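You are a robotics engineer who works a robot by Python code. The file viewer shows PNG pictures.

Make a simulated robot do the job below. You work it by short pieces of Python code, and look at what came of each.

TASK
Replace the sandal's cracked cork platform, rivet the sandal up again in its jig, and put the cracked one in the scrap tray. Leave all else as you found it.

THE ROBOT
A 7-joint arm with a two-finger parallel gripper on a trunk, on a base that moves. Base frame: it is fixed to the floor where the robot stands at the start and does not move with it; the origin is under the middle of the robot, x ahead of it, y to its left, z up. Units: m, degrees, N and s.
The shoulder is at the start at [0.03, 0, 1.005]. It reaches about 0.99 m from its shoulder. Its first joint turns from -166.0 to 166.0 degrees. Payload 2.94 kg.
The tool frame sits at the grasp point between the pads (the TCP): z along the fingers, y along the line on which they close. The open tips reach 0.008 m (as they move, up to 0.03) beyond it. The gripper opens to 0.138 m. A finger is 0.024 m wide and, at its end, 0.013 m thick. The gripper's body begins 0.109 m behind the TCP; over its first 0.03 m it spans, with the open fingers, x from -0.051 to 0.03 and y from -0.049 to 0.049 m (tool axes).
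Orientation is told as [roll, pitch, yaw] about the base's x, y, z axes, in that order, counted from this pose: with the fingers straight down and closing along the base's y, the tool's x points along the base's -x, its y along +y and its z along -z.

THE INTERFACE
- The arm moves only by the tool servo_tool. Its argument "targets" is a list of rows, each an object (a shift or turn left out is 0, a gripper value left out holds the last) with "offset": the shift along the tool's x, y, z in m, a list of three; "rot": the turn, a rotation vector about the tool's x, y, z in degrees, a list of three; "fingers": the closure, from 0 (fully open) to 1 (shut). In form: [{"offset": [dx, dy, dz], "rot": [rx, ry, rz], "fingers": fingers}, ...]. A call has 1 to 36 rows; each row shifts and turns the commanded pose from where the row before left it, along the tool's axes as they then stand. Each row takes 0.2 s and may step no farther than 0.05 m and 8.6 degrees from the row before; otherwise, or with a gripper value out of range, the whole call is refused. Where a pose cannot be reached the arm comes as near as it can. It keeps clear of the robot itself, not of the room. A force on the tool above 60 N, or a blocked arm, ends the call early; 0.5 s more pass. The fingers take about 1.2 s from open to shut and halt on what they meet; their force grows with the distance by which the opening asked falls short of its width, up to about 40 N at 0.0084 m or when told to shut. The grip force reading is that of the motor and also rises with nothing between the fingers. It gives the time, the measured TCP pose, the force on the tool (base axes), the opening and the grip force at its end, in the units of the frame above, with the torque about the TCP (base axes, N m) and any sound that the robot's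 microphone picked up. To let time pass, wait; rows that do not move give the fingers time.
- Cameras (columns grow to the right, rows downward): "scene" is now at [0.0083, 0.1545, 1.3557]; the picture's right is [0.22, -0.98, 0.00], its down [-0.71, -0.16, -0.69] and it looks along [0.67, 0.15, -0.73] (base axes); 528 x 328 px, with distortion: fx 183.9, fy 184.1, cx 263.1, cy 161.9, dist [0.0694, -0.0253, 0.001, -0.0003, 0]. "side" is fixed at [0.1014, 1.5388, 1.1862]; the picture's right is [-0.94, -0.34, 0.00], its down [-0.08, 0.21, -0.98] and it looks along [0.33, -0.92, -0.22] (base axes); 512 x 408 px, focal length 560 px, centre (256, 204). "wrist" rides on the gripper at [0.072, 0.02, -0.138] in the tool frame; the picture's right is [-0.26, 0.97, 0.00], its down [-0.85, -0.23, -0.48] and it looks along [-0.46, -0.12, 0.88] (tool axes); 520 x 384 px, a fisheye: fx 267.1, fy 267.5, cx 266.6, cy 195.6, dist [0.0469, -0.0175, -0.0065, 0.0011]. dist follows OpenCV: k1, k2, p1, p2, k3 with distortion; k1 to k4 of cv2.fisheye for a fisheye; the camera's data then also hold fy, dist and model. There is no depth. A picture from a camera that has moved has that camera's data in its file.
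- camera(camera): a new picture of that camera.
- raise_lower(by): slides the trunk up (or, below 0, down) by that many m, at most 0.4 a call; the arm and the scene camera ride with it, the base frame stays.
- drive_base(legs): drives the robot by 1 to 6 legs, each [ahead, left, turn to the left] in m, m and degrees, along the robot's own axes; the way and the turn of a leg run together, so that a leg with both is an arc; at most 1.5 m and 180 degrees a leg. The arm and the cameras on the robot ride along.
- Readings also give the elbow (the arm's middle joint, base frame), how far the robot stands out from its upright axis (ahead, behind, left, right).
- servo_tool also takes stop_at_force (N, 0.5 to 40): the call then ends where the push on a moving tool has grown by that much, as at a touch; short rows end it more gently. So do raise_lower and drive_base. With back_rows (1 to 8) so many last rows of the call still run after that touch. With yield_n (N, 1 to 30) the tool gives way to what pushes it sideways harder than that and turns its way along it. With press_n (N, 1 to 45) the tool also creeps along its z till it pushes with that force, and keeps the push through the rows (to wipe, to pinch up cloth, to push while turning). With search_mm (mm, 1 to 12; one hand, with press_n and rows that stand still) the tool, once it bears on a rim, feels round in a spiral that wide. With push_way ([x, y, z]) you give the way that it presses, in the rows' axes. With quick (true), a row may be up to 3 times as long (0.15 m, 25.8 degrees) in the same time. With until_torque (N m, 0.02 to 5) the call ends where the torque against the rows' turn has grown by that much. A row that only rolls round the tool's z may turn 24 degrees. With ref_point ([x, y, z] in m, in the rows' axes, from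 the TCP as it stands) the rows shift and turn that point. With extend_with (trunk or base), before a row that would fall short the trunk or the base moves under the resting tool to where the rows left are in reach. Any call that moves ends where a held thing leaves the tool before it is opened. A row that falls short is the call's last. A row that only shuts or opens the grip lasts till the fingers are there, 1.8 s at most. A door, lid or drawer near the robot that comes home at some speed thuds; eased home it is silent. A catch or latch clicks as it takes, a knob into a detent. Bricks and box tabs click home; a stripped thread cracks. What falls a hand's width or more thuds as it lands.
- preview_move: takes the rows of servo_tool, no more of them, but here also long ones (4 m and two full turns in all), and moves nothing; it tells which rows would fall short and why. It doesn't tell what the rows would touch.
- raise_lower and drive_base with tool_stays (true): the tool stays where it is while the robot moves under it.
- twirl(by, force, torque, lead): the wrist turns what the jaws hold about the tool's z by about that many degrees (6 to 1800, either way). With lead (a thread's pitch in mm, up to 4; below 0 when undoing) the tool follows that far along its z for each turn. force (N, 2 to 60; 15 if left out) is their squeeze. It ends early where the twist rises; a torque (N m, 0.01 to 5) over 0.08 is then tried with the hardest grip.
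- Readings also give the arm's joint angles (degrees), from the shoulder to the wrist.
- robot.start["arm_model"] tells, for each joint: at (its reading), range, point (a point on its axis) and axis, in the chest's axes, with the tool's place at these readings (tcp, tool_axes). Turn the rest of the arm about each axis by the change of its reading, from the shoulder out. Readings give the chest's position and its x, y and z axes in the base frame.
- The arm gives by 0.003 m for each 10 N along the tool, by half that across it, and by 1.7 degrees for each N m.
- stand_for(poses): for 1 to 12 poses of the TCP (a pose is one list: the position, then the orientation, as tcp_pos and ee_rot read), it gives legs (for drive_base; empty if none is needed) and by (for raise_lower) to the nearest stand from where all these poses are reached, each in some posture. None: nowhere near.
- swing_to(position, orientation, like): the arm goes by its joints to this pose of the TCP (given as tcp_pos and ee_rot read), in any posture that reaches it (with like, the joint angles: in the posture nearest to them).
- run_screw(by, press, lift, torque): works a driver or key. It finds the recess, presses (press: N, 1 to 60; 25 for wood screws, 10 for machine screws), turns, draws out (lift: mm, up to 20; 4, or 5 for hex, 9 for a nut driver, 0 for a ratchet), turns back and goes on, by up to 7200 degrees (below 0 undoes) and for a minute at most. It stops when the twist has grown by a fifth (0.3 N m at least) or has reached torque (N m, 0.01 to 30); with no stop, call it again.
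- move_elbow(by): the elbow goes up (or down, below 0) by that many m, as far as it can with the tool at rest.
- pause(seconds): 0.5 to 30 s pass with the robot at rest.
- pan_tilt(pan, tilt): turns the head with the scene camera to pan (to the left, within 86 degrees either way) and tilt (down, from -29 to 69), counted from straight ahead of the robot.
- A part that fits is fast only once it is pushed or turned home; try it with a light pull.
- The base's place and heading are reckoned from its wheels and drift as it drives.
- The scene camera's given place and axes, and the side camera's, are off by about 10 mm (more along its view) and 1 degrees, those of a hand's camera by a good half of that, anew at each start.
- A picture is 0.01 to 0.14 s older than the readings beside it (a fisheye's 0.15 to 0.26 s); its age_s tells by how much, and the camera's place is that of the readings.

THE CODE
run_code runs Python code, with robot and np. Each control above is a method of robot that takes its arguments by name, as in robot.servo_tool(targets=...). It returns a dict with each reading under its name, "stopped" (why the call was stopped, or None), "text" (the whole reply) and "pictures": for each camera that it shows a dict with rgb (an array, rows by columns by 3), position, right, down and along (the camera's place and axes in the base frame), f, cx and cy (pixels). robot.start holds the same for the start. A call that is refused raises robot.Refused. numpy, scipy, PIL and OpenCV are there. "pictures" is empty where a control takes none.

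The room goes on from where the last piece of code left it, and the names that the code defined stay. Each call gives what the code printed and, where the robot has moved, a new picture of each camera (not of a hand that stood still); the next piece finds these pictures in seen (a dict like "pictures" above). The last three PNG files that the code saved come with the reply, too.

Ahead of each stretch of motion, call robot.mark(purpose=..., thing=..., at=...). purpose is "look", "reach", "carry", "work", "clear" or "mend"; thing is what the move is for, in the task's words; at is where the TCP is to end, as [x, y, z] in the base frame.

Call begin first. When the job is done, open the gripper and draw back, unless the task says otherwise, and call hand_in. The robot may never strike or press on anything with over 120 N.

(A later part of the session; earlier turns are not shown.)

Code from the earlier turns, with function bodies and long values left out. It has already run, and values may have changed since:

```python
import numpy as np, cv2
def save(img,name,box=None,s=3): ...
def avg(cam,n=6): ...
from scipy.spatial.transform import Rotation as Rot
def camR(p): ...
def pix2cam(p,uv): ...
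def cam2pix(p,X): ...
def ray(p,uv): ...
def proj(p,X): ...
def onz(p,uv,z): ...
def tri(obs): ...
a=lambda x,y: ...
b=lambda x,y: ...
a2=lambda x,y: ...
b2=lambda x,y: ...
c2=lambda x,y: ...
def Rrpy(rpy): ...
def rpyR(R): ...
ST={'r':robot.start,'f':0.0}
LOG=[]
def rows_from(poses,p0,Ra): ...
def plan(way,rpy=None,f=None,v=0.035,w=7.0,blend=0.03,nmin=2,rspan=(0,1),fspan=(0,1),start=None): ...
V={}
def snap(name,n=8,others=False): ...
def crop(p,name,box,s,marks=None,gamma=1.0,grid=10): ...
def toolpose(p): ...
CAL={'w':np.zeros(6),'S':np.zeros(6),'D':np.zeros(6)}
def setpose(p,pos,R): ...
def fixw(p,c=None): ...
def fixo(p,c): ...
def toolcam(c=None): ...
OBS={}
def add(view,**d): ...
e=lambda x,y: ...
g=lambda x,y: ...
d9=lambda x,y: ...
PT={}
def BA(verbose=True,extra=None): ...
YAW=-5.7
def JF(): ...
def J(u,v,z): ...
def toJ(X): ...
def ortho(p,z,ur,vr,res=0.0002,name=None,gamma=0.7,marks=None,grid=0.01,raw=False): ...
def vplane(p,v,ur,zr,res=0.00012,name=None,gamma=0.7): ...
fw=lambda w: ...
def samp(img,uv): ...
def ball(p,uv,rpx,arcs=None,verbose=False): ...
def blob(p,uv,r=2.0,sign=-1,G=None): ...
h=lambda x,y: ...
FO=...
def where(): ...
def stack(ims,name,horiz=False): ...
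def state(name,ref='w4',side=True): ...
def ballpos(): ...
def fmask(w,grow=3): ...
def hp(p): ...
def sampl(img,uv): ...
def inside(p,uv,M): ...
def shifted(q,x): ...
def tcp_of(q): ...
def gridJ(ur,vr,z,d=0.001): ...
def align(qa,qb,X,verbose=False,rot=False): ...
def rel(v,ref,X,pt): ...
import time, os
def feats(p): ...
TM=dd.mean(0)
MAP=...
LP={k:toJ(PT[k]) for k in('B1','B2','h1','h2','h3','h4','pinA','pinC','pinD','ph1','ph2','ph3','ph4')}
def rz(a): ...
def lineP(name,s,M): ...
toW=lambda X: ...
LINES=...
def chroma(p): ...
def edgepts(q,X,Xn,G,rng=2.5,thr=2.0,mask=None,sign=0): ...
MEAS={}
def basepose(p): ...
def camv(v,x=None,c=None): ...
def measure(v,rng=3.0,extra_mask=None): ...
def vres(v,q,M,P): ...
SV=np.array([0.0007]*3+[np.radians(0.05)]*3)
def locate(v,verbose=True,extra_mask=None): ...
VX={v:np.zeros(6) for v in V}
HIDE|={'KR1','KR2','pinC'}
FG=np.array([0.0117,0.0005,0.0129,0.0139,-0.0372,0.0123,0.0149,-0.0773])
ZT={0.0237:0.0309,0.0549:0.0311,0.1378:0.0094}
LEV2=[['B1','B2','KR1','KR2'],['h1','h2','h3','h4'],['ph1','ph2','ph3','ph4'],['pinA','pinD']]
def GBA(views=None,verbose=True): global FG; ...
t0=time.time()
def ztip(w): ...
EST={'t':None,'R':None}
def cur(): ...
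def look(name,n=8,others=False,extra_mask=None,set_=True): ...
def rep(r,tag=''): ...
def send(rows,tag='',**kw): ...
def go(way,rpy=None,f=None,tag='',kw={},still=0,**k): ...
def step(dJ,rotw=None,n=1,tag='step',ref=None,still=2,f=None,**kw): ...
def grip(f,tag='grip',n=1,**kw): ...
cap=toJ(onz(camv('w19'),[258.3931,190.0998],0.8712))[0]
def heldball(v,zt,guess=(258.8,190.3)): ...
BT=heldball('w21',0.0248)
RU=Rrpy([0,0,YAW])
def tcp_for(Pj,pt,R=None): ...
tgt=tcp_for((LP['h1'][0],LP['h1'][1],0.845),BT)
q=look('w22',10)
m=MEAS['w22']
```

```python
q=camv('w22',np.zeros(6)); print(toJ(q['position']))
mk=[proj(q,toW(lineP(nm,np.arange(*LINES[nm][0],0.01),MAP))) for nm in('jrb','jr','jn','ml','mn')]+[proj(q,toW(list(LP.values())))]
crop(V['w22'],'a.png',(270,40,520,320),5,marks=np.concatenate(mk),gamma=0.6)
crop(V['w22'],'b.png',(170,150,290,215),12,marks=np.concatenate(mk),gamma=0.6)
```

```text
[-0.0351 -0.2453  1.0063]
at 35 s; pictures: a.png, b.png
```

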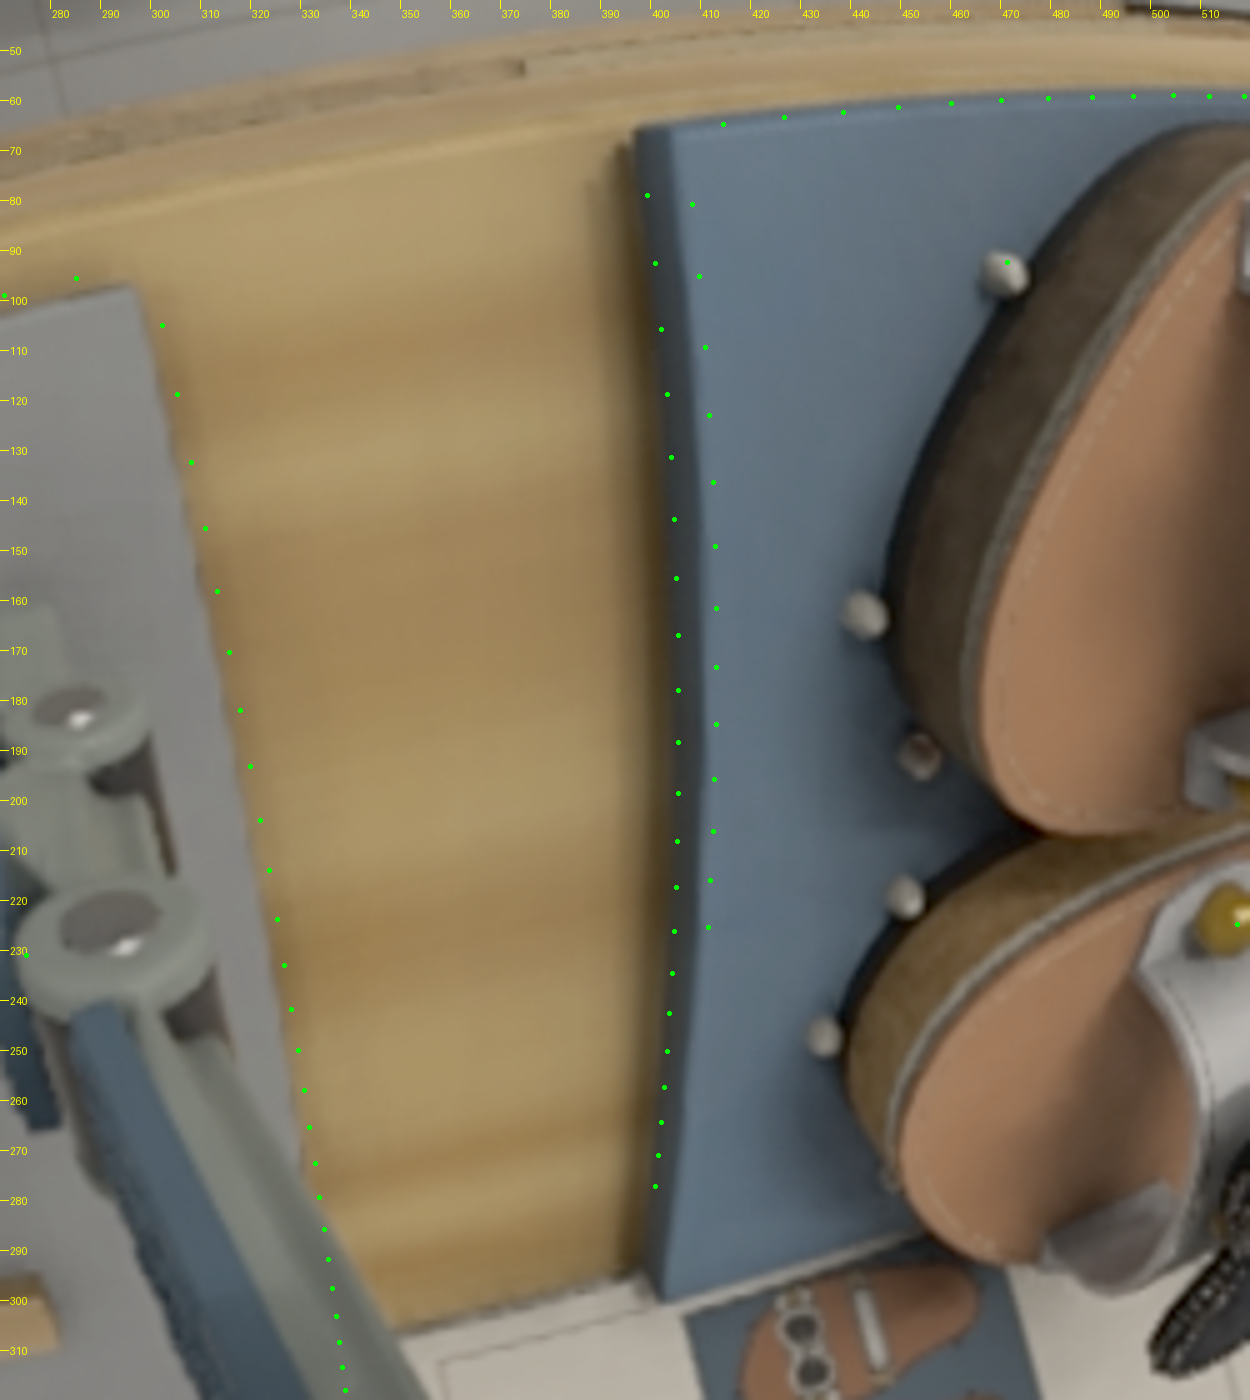

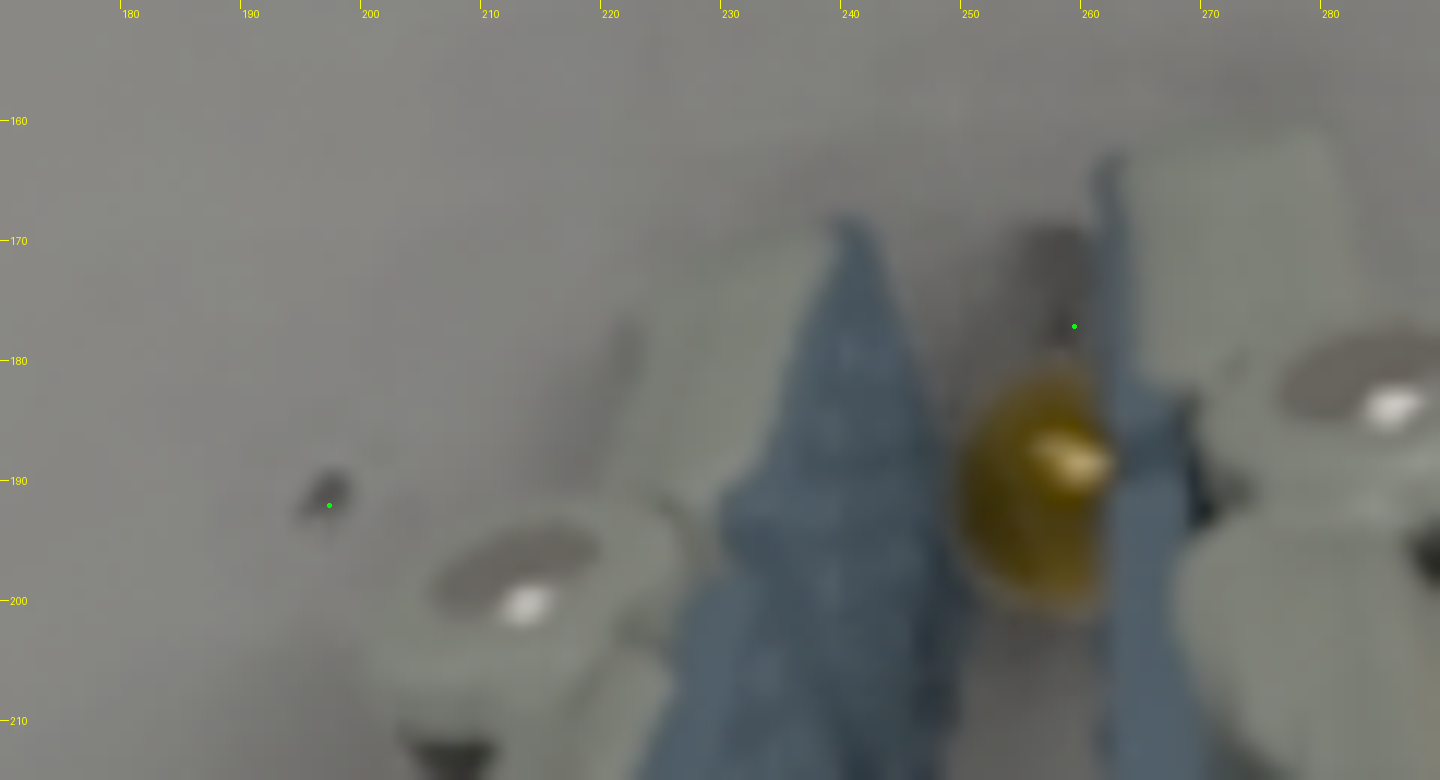

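```python
MAP.update(mv1=-0.2325,mu0=-0.0055,zm=0.826,jv0b=-0.1585,mu0b=-0.0055)
_lineP=lineP
def lineP(name,s,M):
    if name=='mnb':
        s=np.asarray(s,float); return np.stack((M['mu0']+0*s,s,M['zb']+0*s),-1)@rz(M['psi']).T
    return _lineP(name,s,M)
LINES.update(jnb=((-0.15,0.135),lambda c:c[0]<-0.02),jn=((-0.15,0.135),lambda c:c[0]>-0.012),ml=((0.0,0.25),lambda c:c[1]<-0.235),mn=((-0.55,-0.24),lambda c:c[0]>-0.005),mnb=((-0.55,-0.24),lambda c:-0.06<c[0]<=-0.005 and c[1]<-0.15))
MAP.pop('mu0b')
q=camv('w22',np.zeros(6))
for nm in ('jrb','jnb','ml','mnb'):
    s=np.arange(*LINES[nm][0],0.012); X=toW(lineP(nm,s,MAP)); ok,uv,n=edgepts(q,X,toW(lineP(nm,s+0.001,MAP)),chroma(V['w22']),5,thr=4); print(nm,((uv-proj(q,X))*n).sum(1).round(1))
G=V['w22']['rgb'][...,1].astype(float)
for nm,uv in dict(pinC=(470.7,94.5),pinF=(442.8,163),pinG=(451,219.3),pinH=(434.8,247.3)).items():
    c,amp,sg=blob(q,uv,r=4,sign=1,G=G); print(nm,c,amp,sg,toJ(onz(q,c,0.8407)))
print(blob(q,(197,191.3),r=3), proj(q,toW(LP['h3'])))
print(chroma(V['w22'])[150,392:416])
```

```text
jrb [-0.5 -0.6 -0.2 -0.2 -0.  -0.2 -0.3 -0.3 -0.1 -0.5 -0.5 -0.2 -0.3 -0.2 -0.1 -0.4 -0.3 -0.2]
jnb [0.5 0.5 0.5 0.5 0.5 0.5 0.6 0.5 0.4 0.4 nan nan nan nan nan nan nan nan nan nan nan nan nan nan]
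ml [-0.1 -0.2 -0.2 -0.2 -0.2 -0.2  nan  nan  nan  nan  nan  nan  nan  nan  nan  nan  nan  nan  nan  nan  nan]
mnb [-1.  -1.  -1.1 -1.2 -1.  -1.2 -1.2 -1.4 -1.2 -1.4 -1.5 -1.5 -1.5 -1.5 -1.6 -1.7 -1.7 -1.6 -1.7 -1.8 -1.9 -1.8 -1.9 -1.7 -1.9 -1.8]
pinC [472.9844  94.6769] 110.19725250077435 2.0355080141833275 [[ 0.0093 -0.1039  0.8407]]
pinF [444.68  163.895] 80.21478259281099 2.299947973134884 [[ 0.0596 -0.131   0.8407]]
pinG [452.2711 220.6242] 90.71478232129802 1.6248407158704612 [[ 0.1173 -0.1172  0.8407]]
pinH [435.2445 248.0336] 71.15469886026466 2.0665424335297913 [[ 0.1446 -0.132   0.8407]]
(array([197.4765, 191.226 ]), np.float64(-48.22119684725065), np.float64(1.470216109863668)) [[197.4654 192.1644]]
[-52. -49. -45. -41. -38. -35. -30. -26. -23. -20. -15.  -8.  -1.   1.   3.   4.   6.  11.  17.  23.  25.  27.  28.  28.]
at 35 s; pictures: none, as the robot has not moved
```

```python
LINES.pop('jrb'); MAP['mu0']=-0.0065
def fmask(w,grow=3):
    tc=toolcam(); M=np.zeros((384,520),np.uint8); zt=ztip(w)
    for s in (1,-1):
        segs=[[(x,s*y,z) for x in(-.012,.012) for y in (w/2+.0005,w/2+.013) for z in(zt,zt-.035)],
              [(x,s*y,z) for x in(-.014,.014) for y in (w/2+.004,w/2+.0215) for z in(zt-.031,zt-.044)],
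              [(x,s*y,z) for x in(-.0125,.0125) for y in (w/2,w/2+.018) for z in(zt-.04,zt-.07)],
              [(x,s*y,z) for x in(-.014,.014) for y in (w/2+.004,w/2+.024) for z in(zt-.069,zt-.086)],
              [(x,s*y,z) for x in(-.0125,.0125) for y,z in ((w/2+.002,zt-.08),(w/2+.021,zt-.085),(0.010,-.105),(0.035,-.112))]]
        for sg in segs: cv2.fillConvexPoly(M,cv2.convexHull(proj(tc,np.array(sg)).round().astype(np.int32)),1)
    M[350:]=1; M[340:,380:470]=1
    return cv2.dilate(M,np.ones((2*max(grow-2,0)+1,)*2,np.uint8))>0
LP['ph4']=LP['ph3']+[0.0025,-0.059,0]
for v in ('w20','w21'): pass
VX['w22']=np.zeros(6); measure('w22',3.0); MEAS['w22']['P']['h3']=np.array([197.4765,191.226]); MEAS['w22']['P']['h1']=np.array([258.7,176.6])
for v in MEAS:
    if v not in('w0','w1'): MEAS[v]['P'].pop('ph4',None); MEAS[v]['P'].pop('ph3',None)
c,amp,sg=blob(camv('w22'),(119,356)); print(c,amp,sg,proj(camv('w22'),toW(LP['ph4']))); MEAS['w22']['P']['ph4']=c
print({k:len(x[0]) for k,x in MEAS['w22']['L'].items()},MEAS['w22']['P'])
GBA()
t,R=tcp_of(camv('w22')); print(toJ(t),rpyR(R),VX['w22']); print(vres('w22',camv('w22'),MAP,LP)[-12:])
BT=heldball('w22',0.0248); print('ball J',toJ(t+R@BT))
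```

```text
[119.0152 356.1058] -51.613561283174505 0.8152113916384418 [[119.241  357.3127]]
{'jnb': 19, 'ml': 24, 'mnb': 52} {'h3': array([197.4765, 191.226 ]), 'ph1': array([112.4499, 318.506 ]), 'ph2': array([ 79.4783, 317.3748]), 'h1': array([258.7, 176.6]), 'ph4': array([119.0152, 356.1058])}
cam [0.7111 6.1571 1.2026] [-0.0139  0.2395 -0.6494] sd [0.2871 0.1782 0.7813] [0.0485 0.0597 0.0363]
finger [ 0.0117  0.0006  0.0134  0.0138 -0.0376  0.0132  0.0147 -0.0776] {0.0237: 0.0283, 0.0549: 0.0285, 0.1378: 0.0071}
{'psi': (-0.0009, np.float64(0.9)), 'jv1': (0.143, np.float64(0.4)), 'jv0': (-0.1565, np.float64(0.5)), 'ju0': (-0.0151, np.float64(0.6)), 'ju1': (0.2257, np.float64(10.0)), 'zj': (0.8352, np.float64(0.8)), 'zb': (0.822, np.float64(0.7)), 'ju0b': (-0.0155, np.float64(0.4)), 'jv0b': (-0.1569, np.float64(0.7)), 'mv1': (-0.2319, np.float64(0.9)), 'mu0': (-0.0068, np.float64(0.4)), 'zm': (0.826, np.float64(10.0)), 'mv0': (-0.6, np.float64(10.0))}
B1 [0.1223 0.0008 0.8708] [0.8 0.3 0.9]
B2 [ 0.12   -0.0591  0.8709] [0.7 0.4 0.9]
h1 [ 0.0429 -0.2723  0.8285] [0.5 0.7 0.7]
h2 [ 0.093  -0.2724  0.8285] [0.6 0.8 0.8]
h3 [ 0.0428 -0.3219  0.8285] [0.5 0.8 0.8]
h4 [ 0.0927 -0.3217  0.8286] [0.6 0.9 0.8]
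pinA [0.0033 0.0762 0.8407] [0.4 0.3 0.7]
pinC [ 0.0086 -0.1022  0.837 ] [10. 10. 10.]
pinD [0.1268 0.0772 0.8406] [0.7 0.3 0.8]
ph1 [ 0.1591 -0.4794  0.8526] [0.9 1.5 0.9]
ph2 [ 0.1566 -0.5383  0.8527] [0.9 1.8 0.9]
ph3 [ 0.2461 -0.4794  0.8527] [1.4 2.1 0.9]
ph4 [ 0.2488 -0.539   0.8526] [1.4 1.9 0.9]
KR1 [0.0009 0.0008 0.8708] [0.4 0.2 0.9]
KR2 [-0.0011 -0.0593  0.8708] [0.4 0.3 0.9]
view corr sd [0.3876 0.4622 0.5273] [0.0284 0.0127 0.0424] cost 284.5999004137416 2841
[ 0.0387 -0.2721  0.872 ] [-0.1966 -0.1603 -5.7553] [-0.0002  0.0003  0.0018 -0.0002 -0.      0.0005]
[ 0.0329  0.0809  0.0149  0.6695  0.4062  0.945  -0.2913 -0.4627  0.2074  0.3499  0.1348  0.2524]
held ball px [258.65 190.8 ] 9.02 tool [-0.0062 -0.0002  0.0248]
ball J [ 0.045  -0.2724  0.8472]
at 35 s; pictures: none, as the robot has not moved
```

```python
EST['t'],EST['R']=t,R; BT=np.array([-0.006,0,0.0248])
tgt=tcp_for((LP['h1'][0],LP['h1'][1],0.8318),BT)
robot.mark(purpose='carry',thing='rivet cap onto its peg on the mat',at=list(tgt))
go([tgt+[0,0,0.008],tgt],RU,None,'onPeg',v=0.004,blend=0.003,still=3,kw=dict(stop_at_force=4))
q=look('w23',8,others=True); t,R=cur(); print('ball J',toJ(t+R@BT))
crop(V['w23'],'a.png',(180,150,300,220),12,gamma=0.6,marks=proj(q,toW([LP['h3']])))
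crop(V['w23']['D'],'b.png',(320,170,370,215),20,gamma=0.7)
```

```text
onPeg t 36.7 read J [ 0.0375 -0.2721  0.8566] [-0.2, -0.3, -5.7] F(mean) [-0.2  0.1  0.1] M [-0.01  0.01 -0.02] w 0.0128 gf 11.2   trunk 1.0057
w23 TCP J [ 0.0363 -0.2717  0.8557] rpy [-0.2  -0.15 -5.7 ] corr [-0.3  0.2 -1. ] sd [0.1  0.09 0.44] chi 0.23 {'jnb': 17, 'ml': 22, 'mnb': 52} ['h3', 'ph2']
   off dead reckoning (mm) [-0.62  0.57 -0.91] [-0.22 -0.13 -0.  ]
ball J [ 0.0424 -0.2718  0.8309]
at 37 s; pictures: scene, wrist, side, a.png, b.png
```

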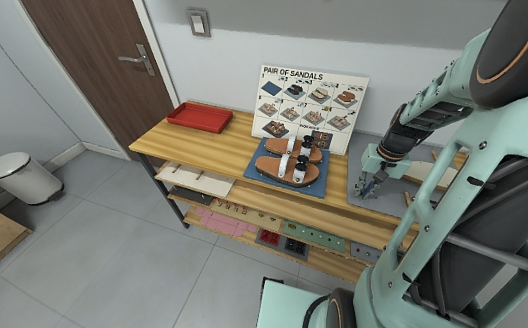

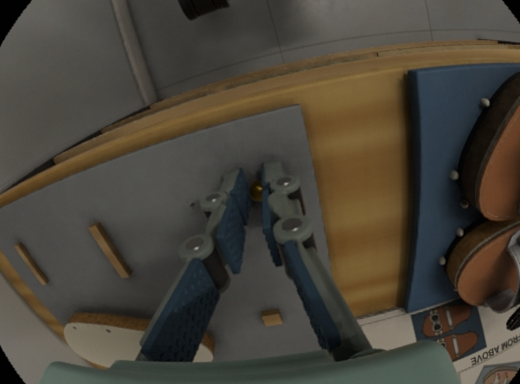

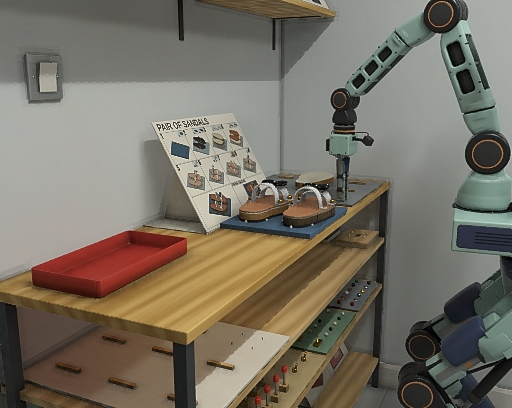

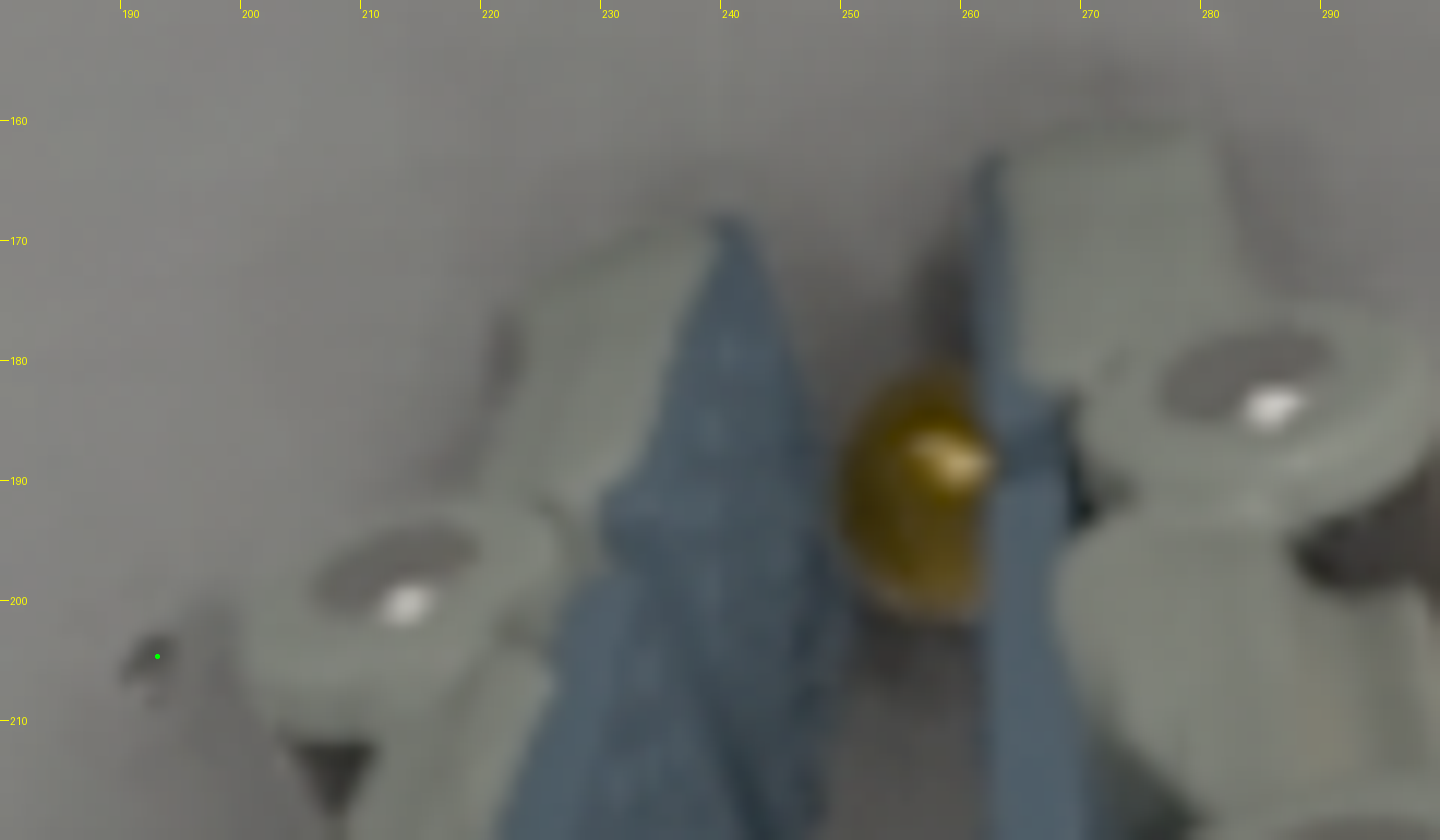

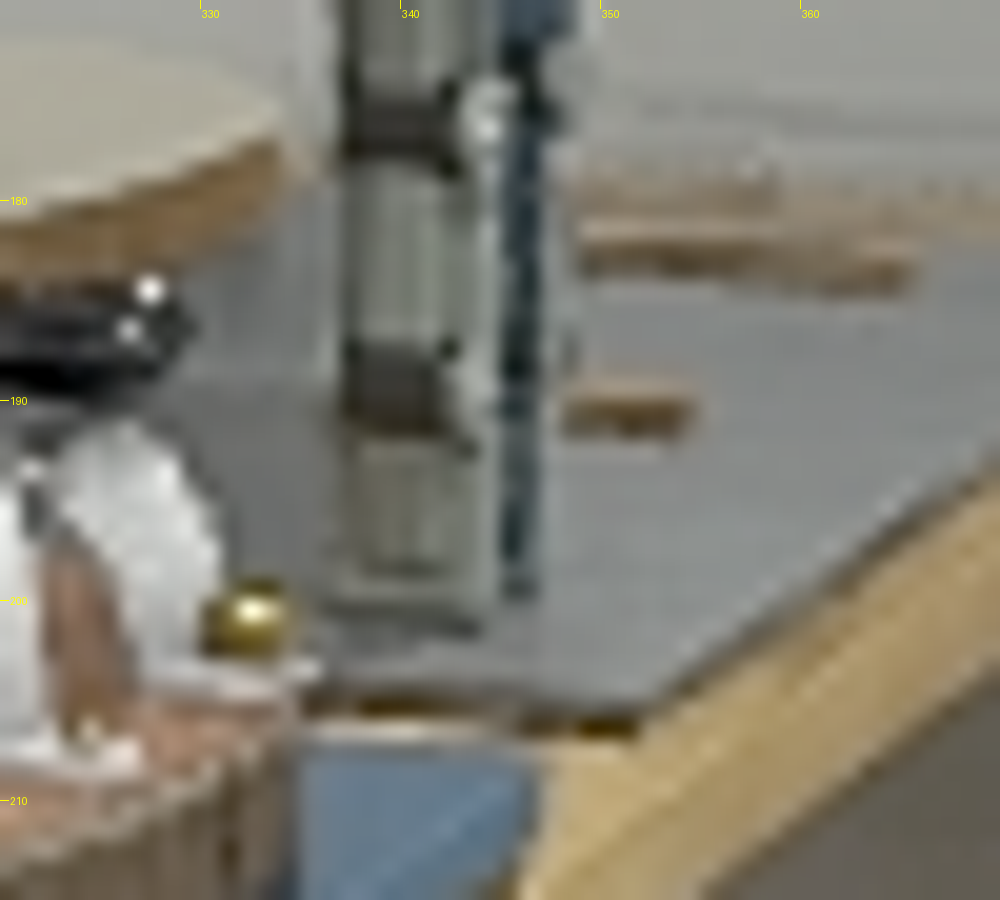

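```python
step([0.0003,-0.0003,-0.005],n=6,tag='touch',still=0,stop_at_force=2.5)
r=rep(robot.pause(seconds=0.5),'pause')
q=look('w24',8,others=True); t,R=cur(); print('ball J',toJ(t+R@BT))
print(toJ(tcp_of(camv('w24',np.zeros(6)))[0]))
crop(V['w24'],'a.png',(180,150,300,220),12,gamma=0.6,marks=proj(q,toW([LP['h3']])))
crop(V['w24']['D'],'b.png',(320,170,370,215),20,gamma=0.7)
```

```text
touch t 38.0 read J [ 0.0351 -0.2721  0.8563] [-0.2, -0.2, -5.7] F [-0.3  1.5  0.3] M [ 0.03 -0.02 -0.01] w 0.0128 gf 10.7 STOP: stopped in row 4: the force on the tool changed by as much as was asked; the commanded pose now lies on the row's line, as far along as the tool got  trunk 1.0057
pause t 38.5 read J [ 0.0364 -0.2728  0.8573] [-0.2, -0.3, -5.7] F(mean) [-0.4 -0.  -0. ] M [ 0.   -0.01  0.  ] w 0.0128 gf 11.0   trunk 1.0057
w24 TCP J [ 0.0365 -0.2721  0.8554] rpy [-0.27 -0.2  -5.75] corr [-0.   0.3 -1.4] sd [0.1  0.09 0.39] chi 0.28 {'jnb': 17, 'ml': 23, 'mnb': 52} ['h3', 'ph1', 'ph2']
   off dead reckoning (mm) [ 0.82 -0.51 -0.55] [-0.09 -0.06 -0.1 ]
ball J [ 0.0425 -0.2723  0.8306]
[ 0.0365 -0.2724  0.8568]
at 39 s; pictures: scene, wrist, side, a.png, b.png
```

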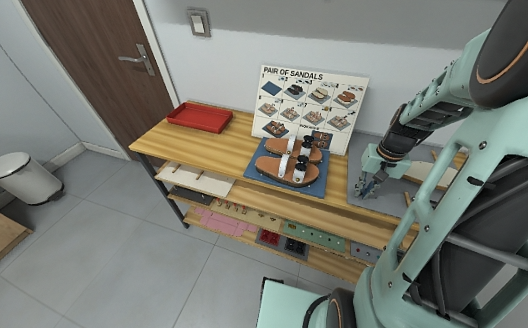

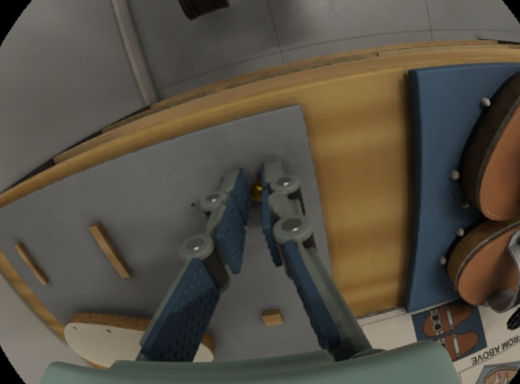

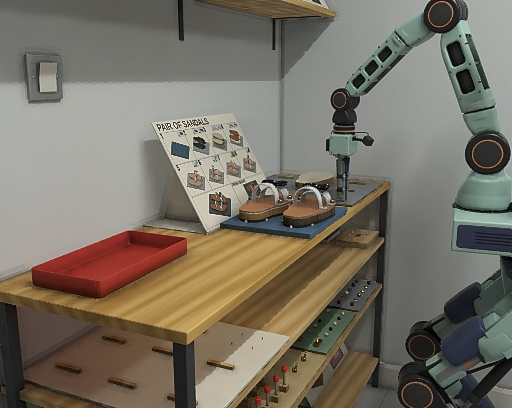

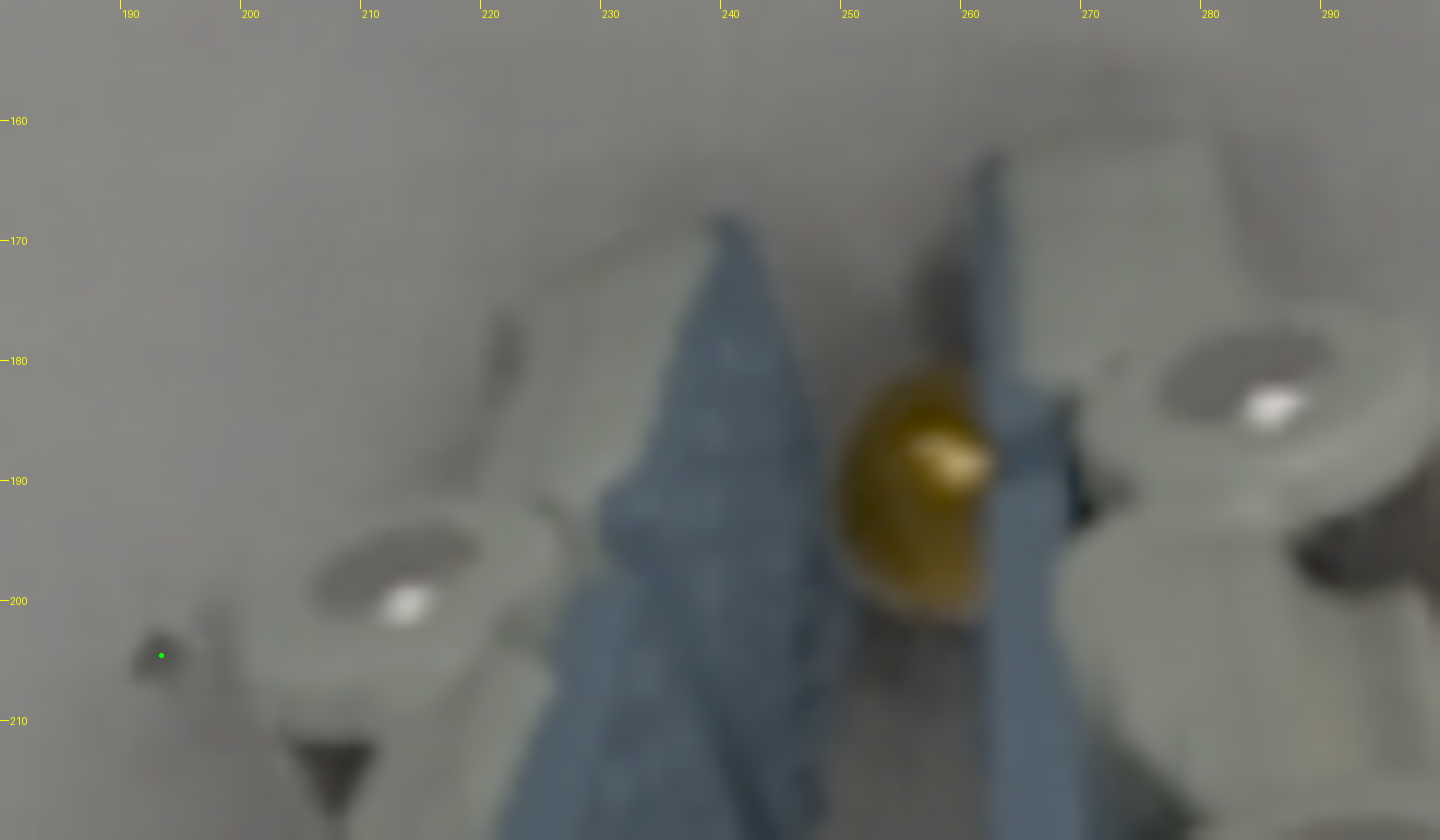

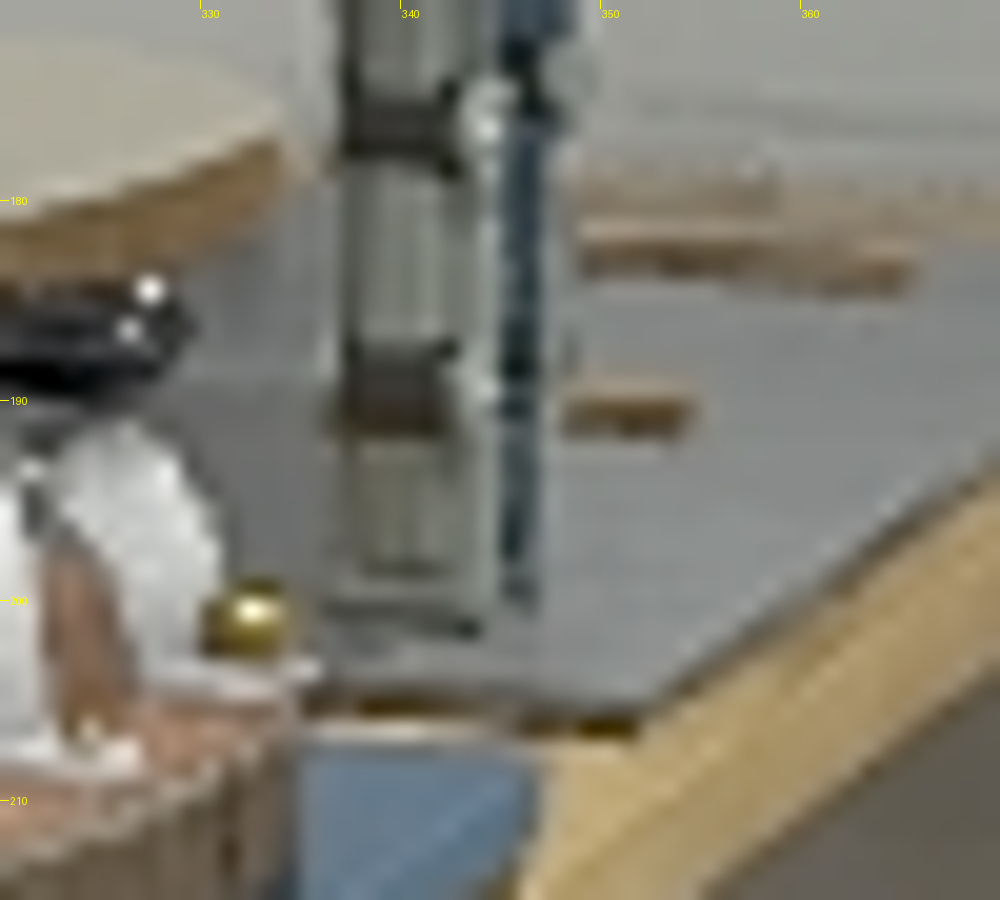

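```python
PARK={'R1':(cur()[0],'w24')}
robot.mark(purpose='clear',thing='rivet cap on its peg',at=list(J(0.0365,-0.272,0.885)))
grip(fw(0.021),'open')
HIDE|={'h1'}
t,R=cur(); tgt=J(-0.0075,-0.0590,0.913)
robot.mark(purpose='reach',thing='rivet (wide strap, near side)',at=list(J(-0.007,-0.059,0.896)))
go([t+[0,0,0.06],J(-0.004,-0.16,0.95),tgt+[0,0,0.03],tgt],RU,None,'toR2',v=0.04,still=1)
q=look('w25',10)
c,r=ball(q,proj(q,toW(LP['KR2']))[0],8.7,verbose=True); cap=toJ(onz(q,c,0.8708))[0]; print('cap',cap)
c,r=ball(q,proj(q,toW(LP['h1']+[0,0,0.0025]))[0],5.5,verbose=True); print('parked',toJ(onz(q,c,0.831)))
crop(V['w25'],'a.png',(60,120,400,300),4.5,gamma=0.7)
```

```text
open t 39.1 read J [ 0.0357 -0.2707  0.8577] [0.1, -0.2, -5.7] F(mean) [-0.1  0.   1. ] M [0.06 0.04 0.03] w 0.0205 gf 0.1   trunk 1.0057
toR2 t 41.6 read J [-0.0094 -0.058   0.9141] [0.1, 0.1, -5.7] F [ 0.9  1.2 -0.3] M [ 0.04  0.   -0.03] w 0.0205 gf 0.1   trunk 1.0057
w25 TCP J [-0.0095 -0.0575  0.9136] rpy [-0.02  0.07 -5.65] corr [-0.5  0.9 -0.3] sd [0.12 0.16 0.15] chi 0.31 {'jl': 35, 'jr': 9, 'jnb': 48} ['B1', 'h2', 'h3', 'h4', 'pinA', 'pinD', 'ph1', 'ph2', 'ph3', 'ph4']
   off dead reckoning (mm) [-2.01  1.47  0.58] [-0.02  0.07  0.05]
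ball [258.4038 181.8569] 8.716377747007073 60 0.3026982892501602
cap [-0.0018 -0.0588  0.8708]
ball [ 99.2317 241.3728] 5.140707522477716 60 0.08319030682359596
parked [[ 0.0424 -0.2715  0.831 ]]
at 42 s; pictures: scene, wrist, side, a.png
```

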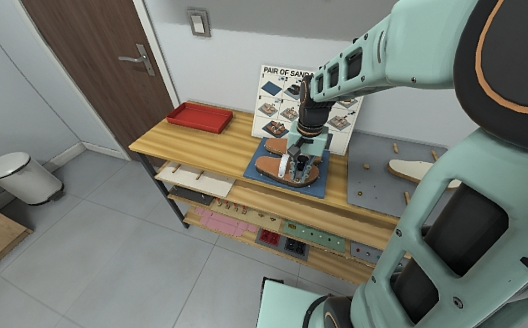

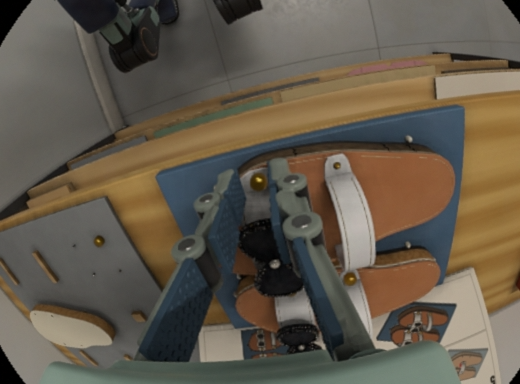

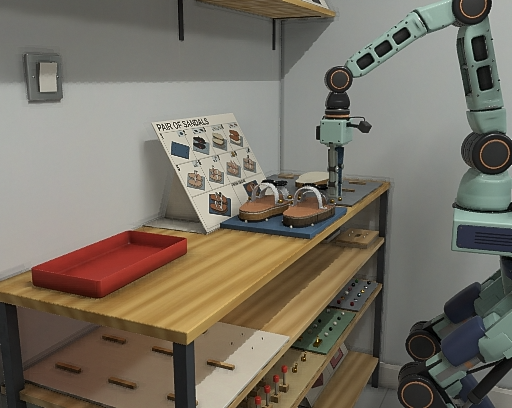

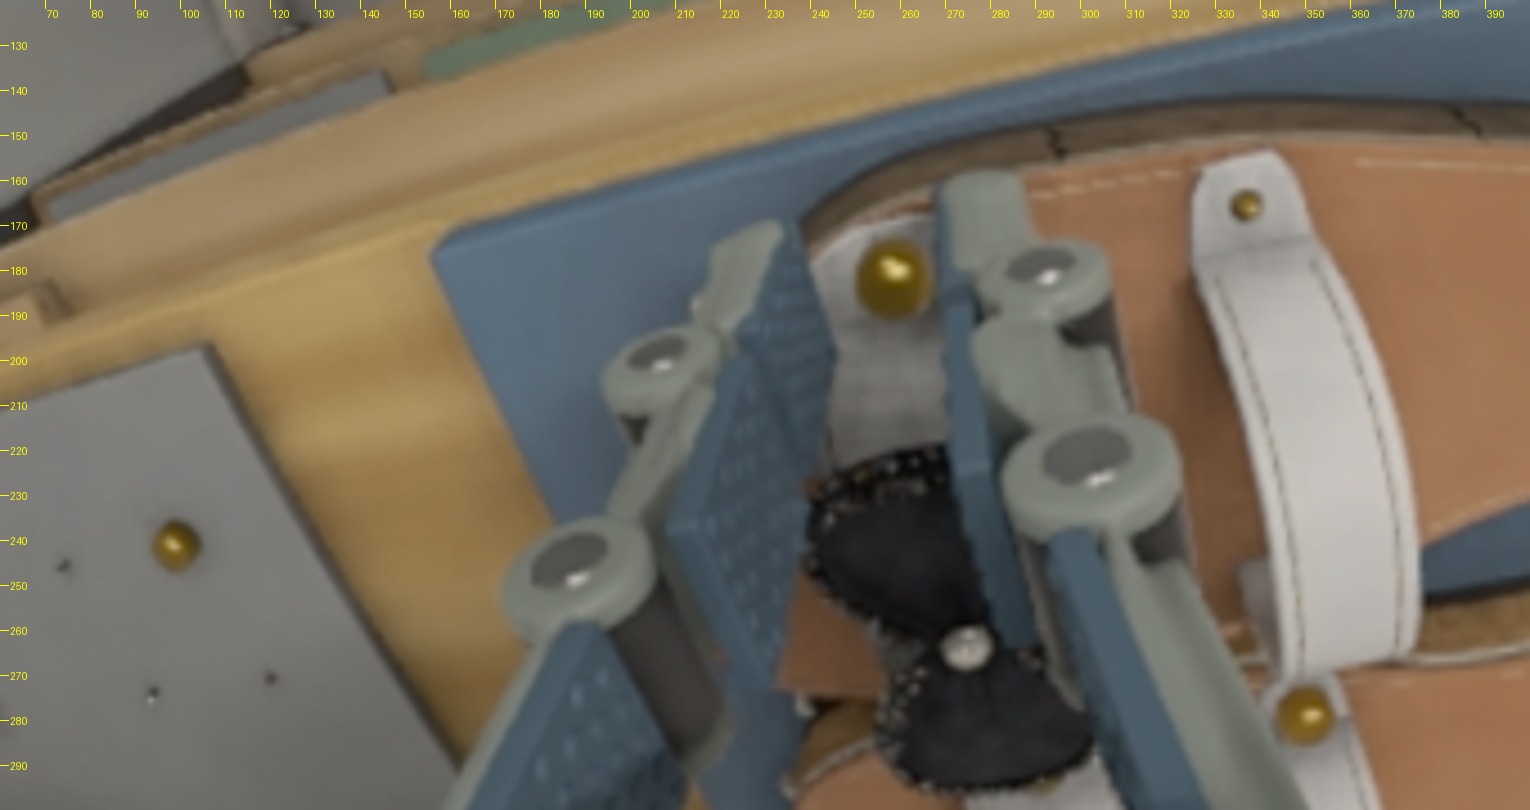

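```python
LP['K1']=np.array([0.0424,-0.2715,0.831]); MEAS['w25']['P']['K1']=c
tgt=J(cap[0]-0.006,cap[1],0.8963)
go([tgt+[0,0,0.008],tgt],RU,None,'down',v=0.007,blend=0.004)
grip(1.0); q=look('w26',6); t,R=cur(); BT=R.T@(J(*cap)-t); print(BT); BT[1]=0
robot.mark(purpose='work',thing='rivet cap (wide strap, near side): lever off',at=list(t+JF()@[-0.005,0,0]))
step([0.0003,0,0.0003],rotw=[0,-13,0],n=6,ref=BT,tag='lean13',still=3)
q=look('w27',6,others=True); t,R=cur(); print('ball',toJ(t+R@BT))
stack([crop(V['w26'],None,(215,150,305,220),9,gamma=0.55),crop(V['w27'],None,(215,150,305,220),9,gamma=0.55)],'a.png',True)
crop(V['w27']['D'],'b.png',(272,180,352,235),14,gamma=0.55)
```

```text
down t 42.7 read J [-0.0072 -0.0595  0.8964] [0.1, 0.1, -5.7] F [0.1 0.9 0.2] M [-0.02 -0.01  0.01] w 0.0205 gf 0.0   trunk 1.0057
grip t 43.5 read J [-0.0073 -0.0595  0.8964] [0.1, 0.0, -5.7] F(mean) [ 0.  -0.1 -0.1] M [-0.01  0.02  0.  ] w 0.013 gf 39.9   trunk 1.0057
w26 TCP J [-0.007  -0.0594  0.8967] rpy [ 0.12  0.04 -5.65] corr [ 0.4 -0.  -0.6] sd [0.11 0.15 0.13] chi 0.3 {'jl': 35, 'jr': 9, 'jnb': 48} ['B1', 'h2', 'h3', 'h4', 'pinA', 'pinD', 'ph1', 'ph2', 'K1']
   off dead reckoning (mm) [ 0.82 -0.54  0.35] [0.12 0.03 0.05]
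[-0.0052  0.0005  0.0258]
lean13 t 45.4 read J [-0.0123 -0.0601  0.896 ] [0.7, -12.9, -5.7] F(mean) [-1.   3.   0.2] M [0.04 0.12 0.01] w 0.013 gf 39.8   trunk 1.0057
w27 TCP J [-0.012  -0.0605  0.8949] rpy [  0.73 -12.87  -5.58] corr [-0.1 -0.1 -0.8] sd [0.12 0.18 0.13] chi 0.47 {'jl': 35, 'jr': 10, 'jnb': 48} ['B1', 'h2', 'h3', 'pinA', 'pinD', 'ph1', 'ph2', 'ph3', 'K1']
   off dead reckoning (mm) [ 0.3  -1.14 -0.23] [0.61 0.03 0.2 ]
ball [-0.0012 -0.0602  0.8709]
at 45 s; pictures: scene, wrist, side, a.png, b.png
```

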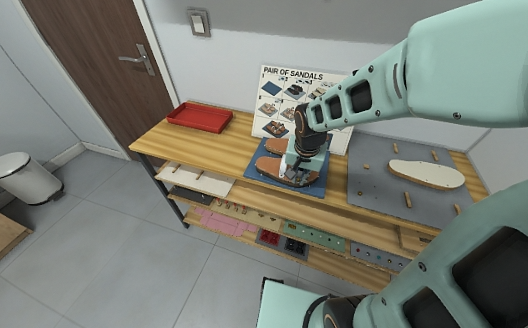

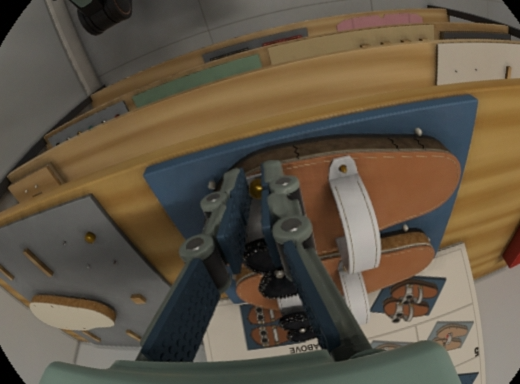

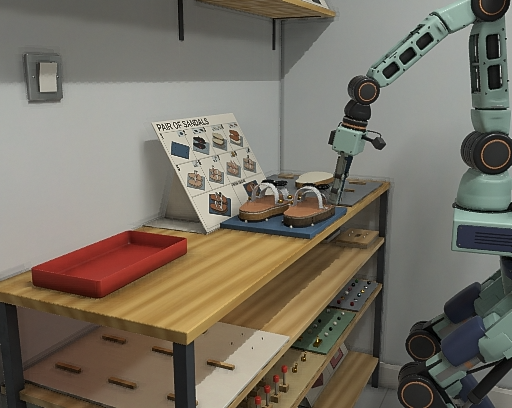

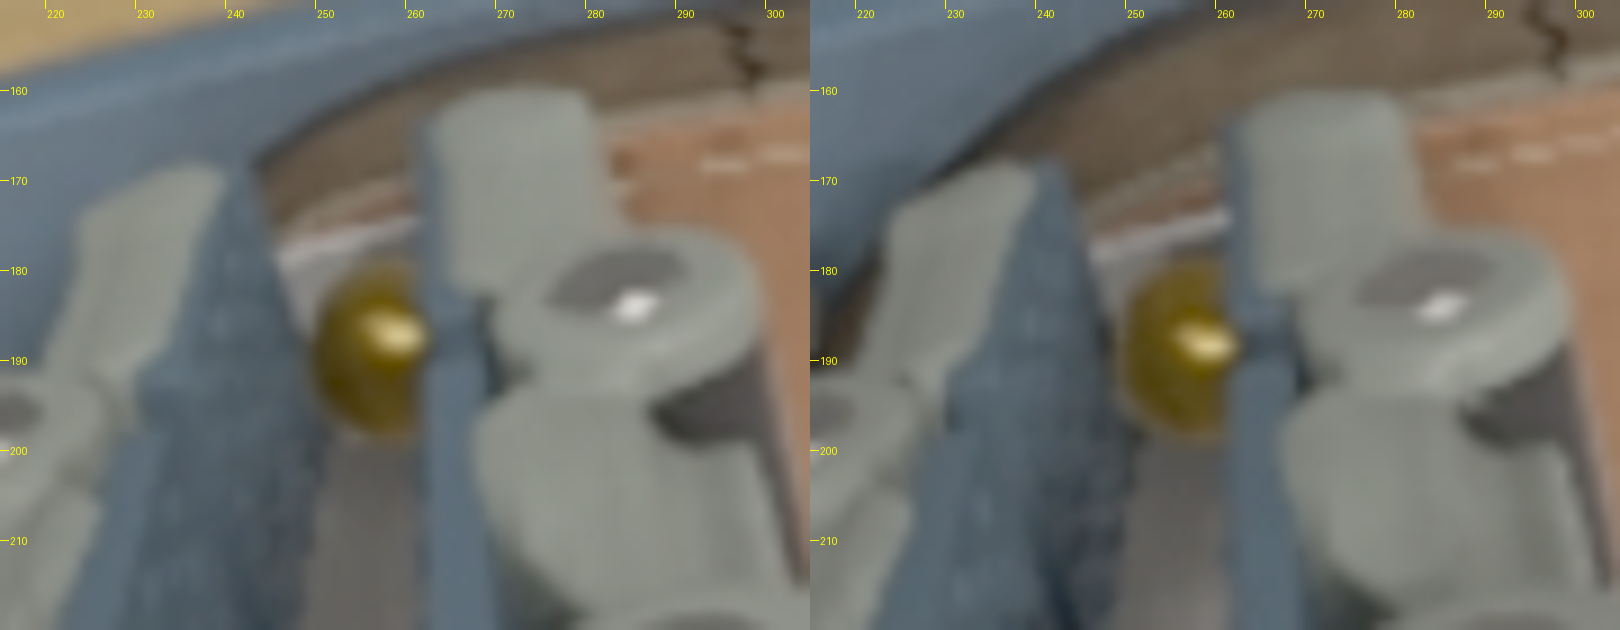

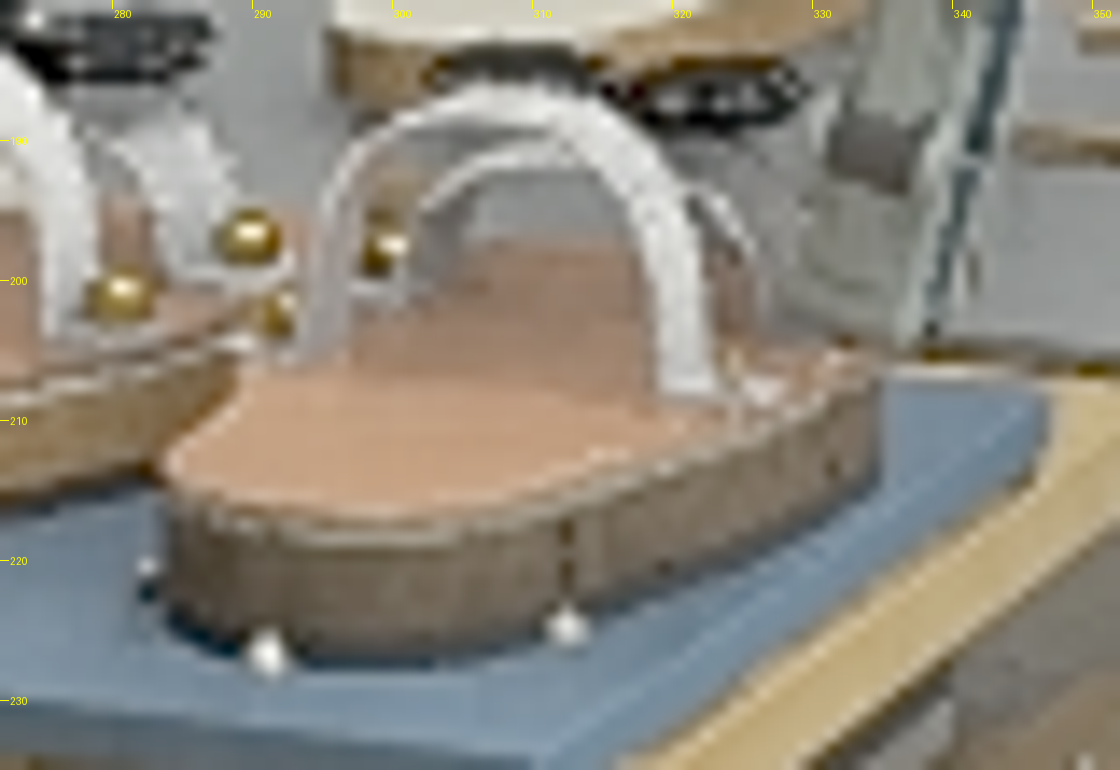

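```python
step([0.0,0.0013,0.0],rotw=[0,-9,0],n=5,ref=BT,tag='lean22',still=3)
q=look('w28',6,others=True); t,R=cur(); print('ball',toJ(t+R@BT))
stack([crop(V['w26'],None,(215,150,305,220),9,gamma=0.55),crop(V['w28'],None,(215,150,305,220),9,gamma=0.55)],'a.png',True)
crop(V['w28']['D'],'b.png',(272,180,352,235),14,gamma=0.55)
```

```text
lean22 t 47.1 read J [-0.0168 -0.06    0.8951] [0.2, -22.2, -5.5] F(mean) [-1.  -0.2  2.8] M [-0.01  0.02 -0.01] w 0.013 gf 40.3  ['heard: pop'] trunk 1.0057
w28 TCP J [-0.0158 -0.0604  0.894 ] rpy [  0.2  -22.16  -5.49] corr [ 0.4 -0.4 -1. ] sd [0.13 0.19 0.14] chi 0.51 {'jl': 30, 'jr': 14, 'jnb': 48} ['B1', 'h2', 'h3', 'h4', 'pinA', 'pinD', 'ph1', 'K1']
   off dead reckoning (mm) [-0.12 -1.2   1.06] [-0.49 -0.24 -0.1 ]
ball [-0.0012 -0.0603  0.872 ]
at 47 s; pictures: scene, wrist, side, a.png, b.png
```

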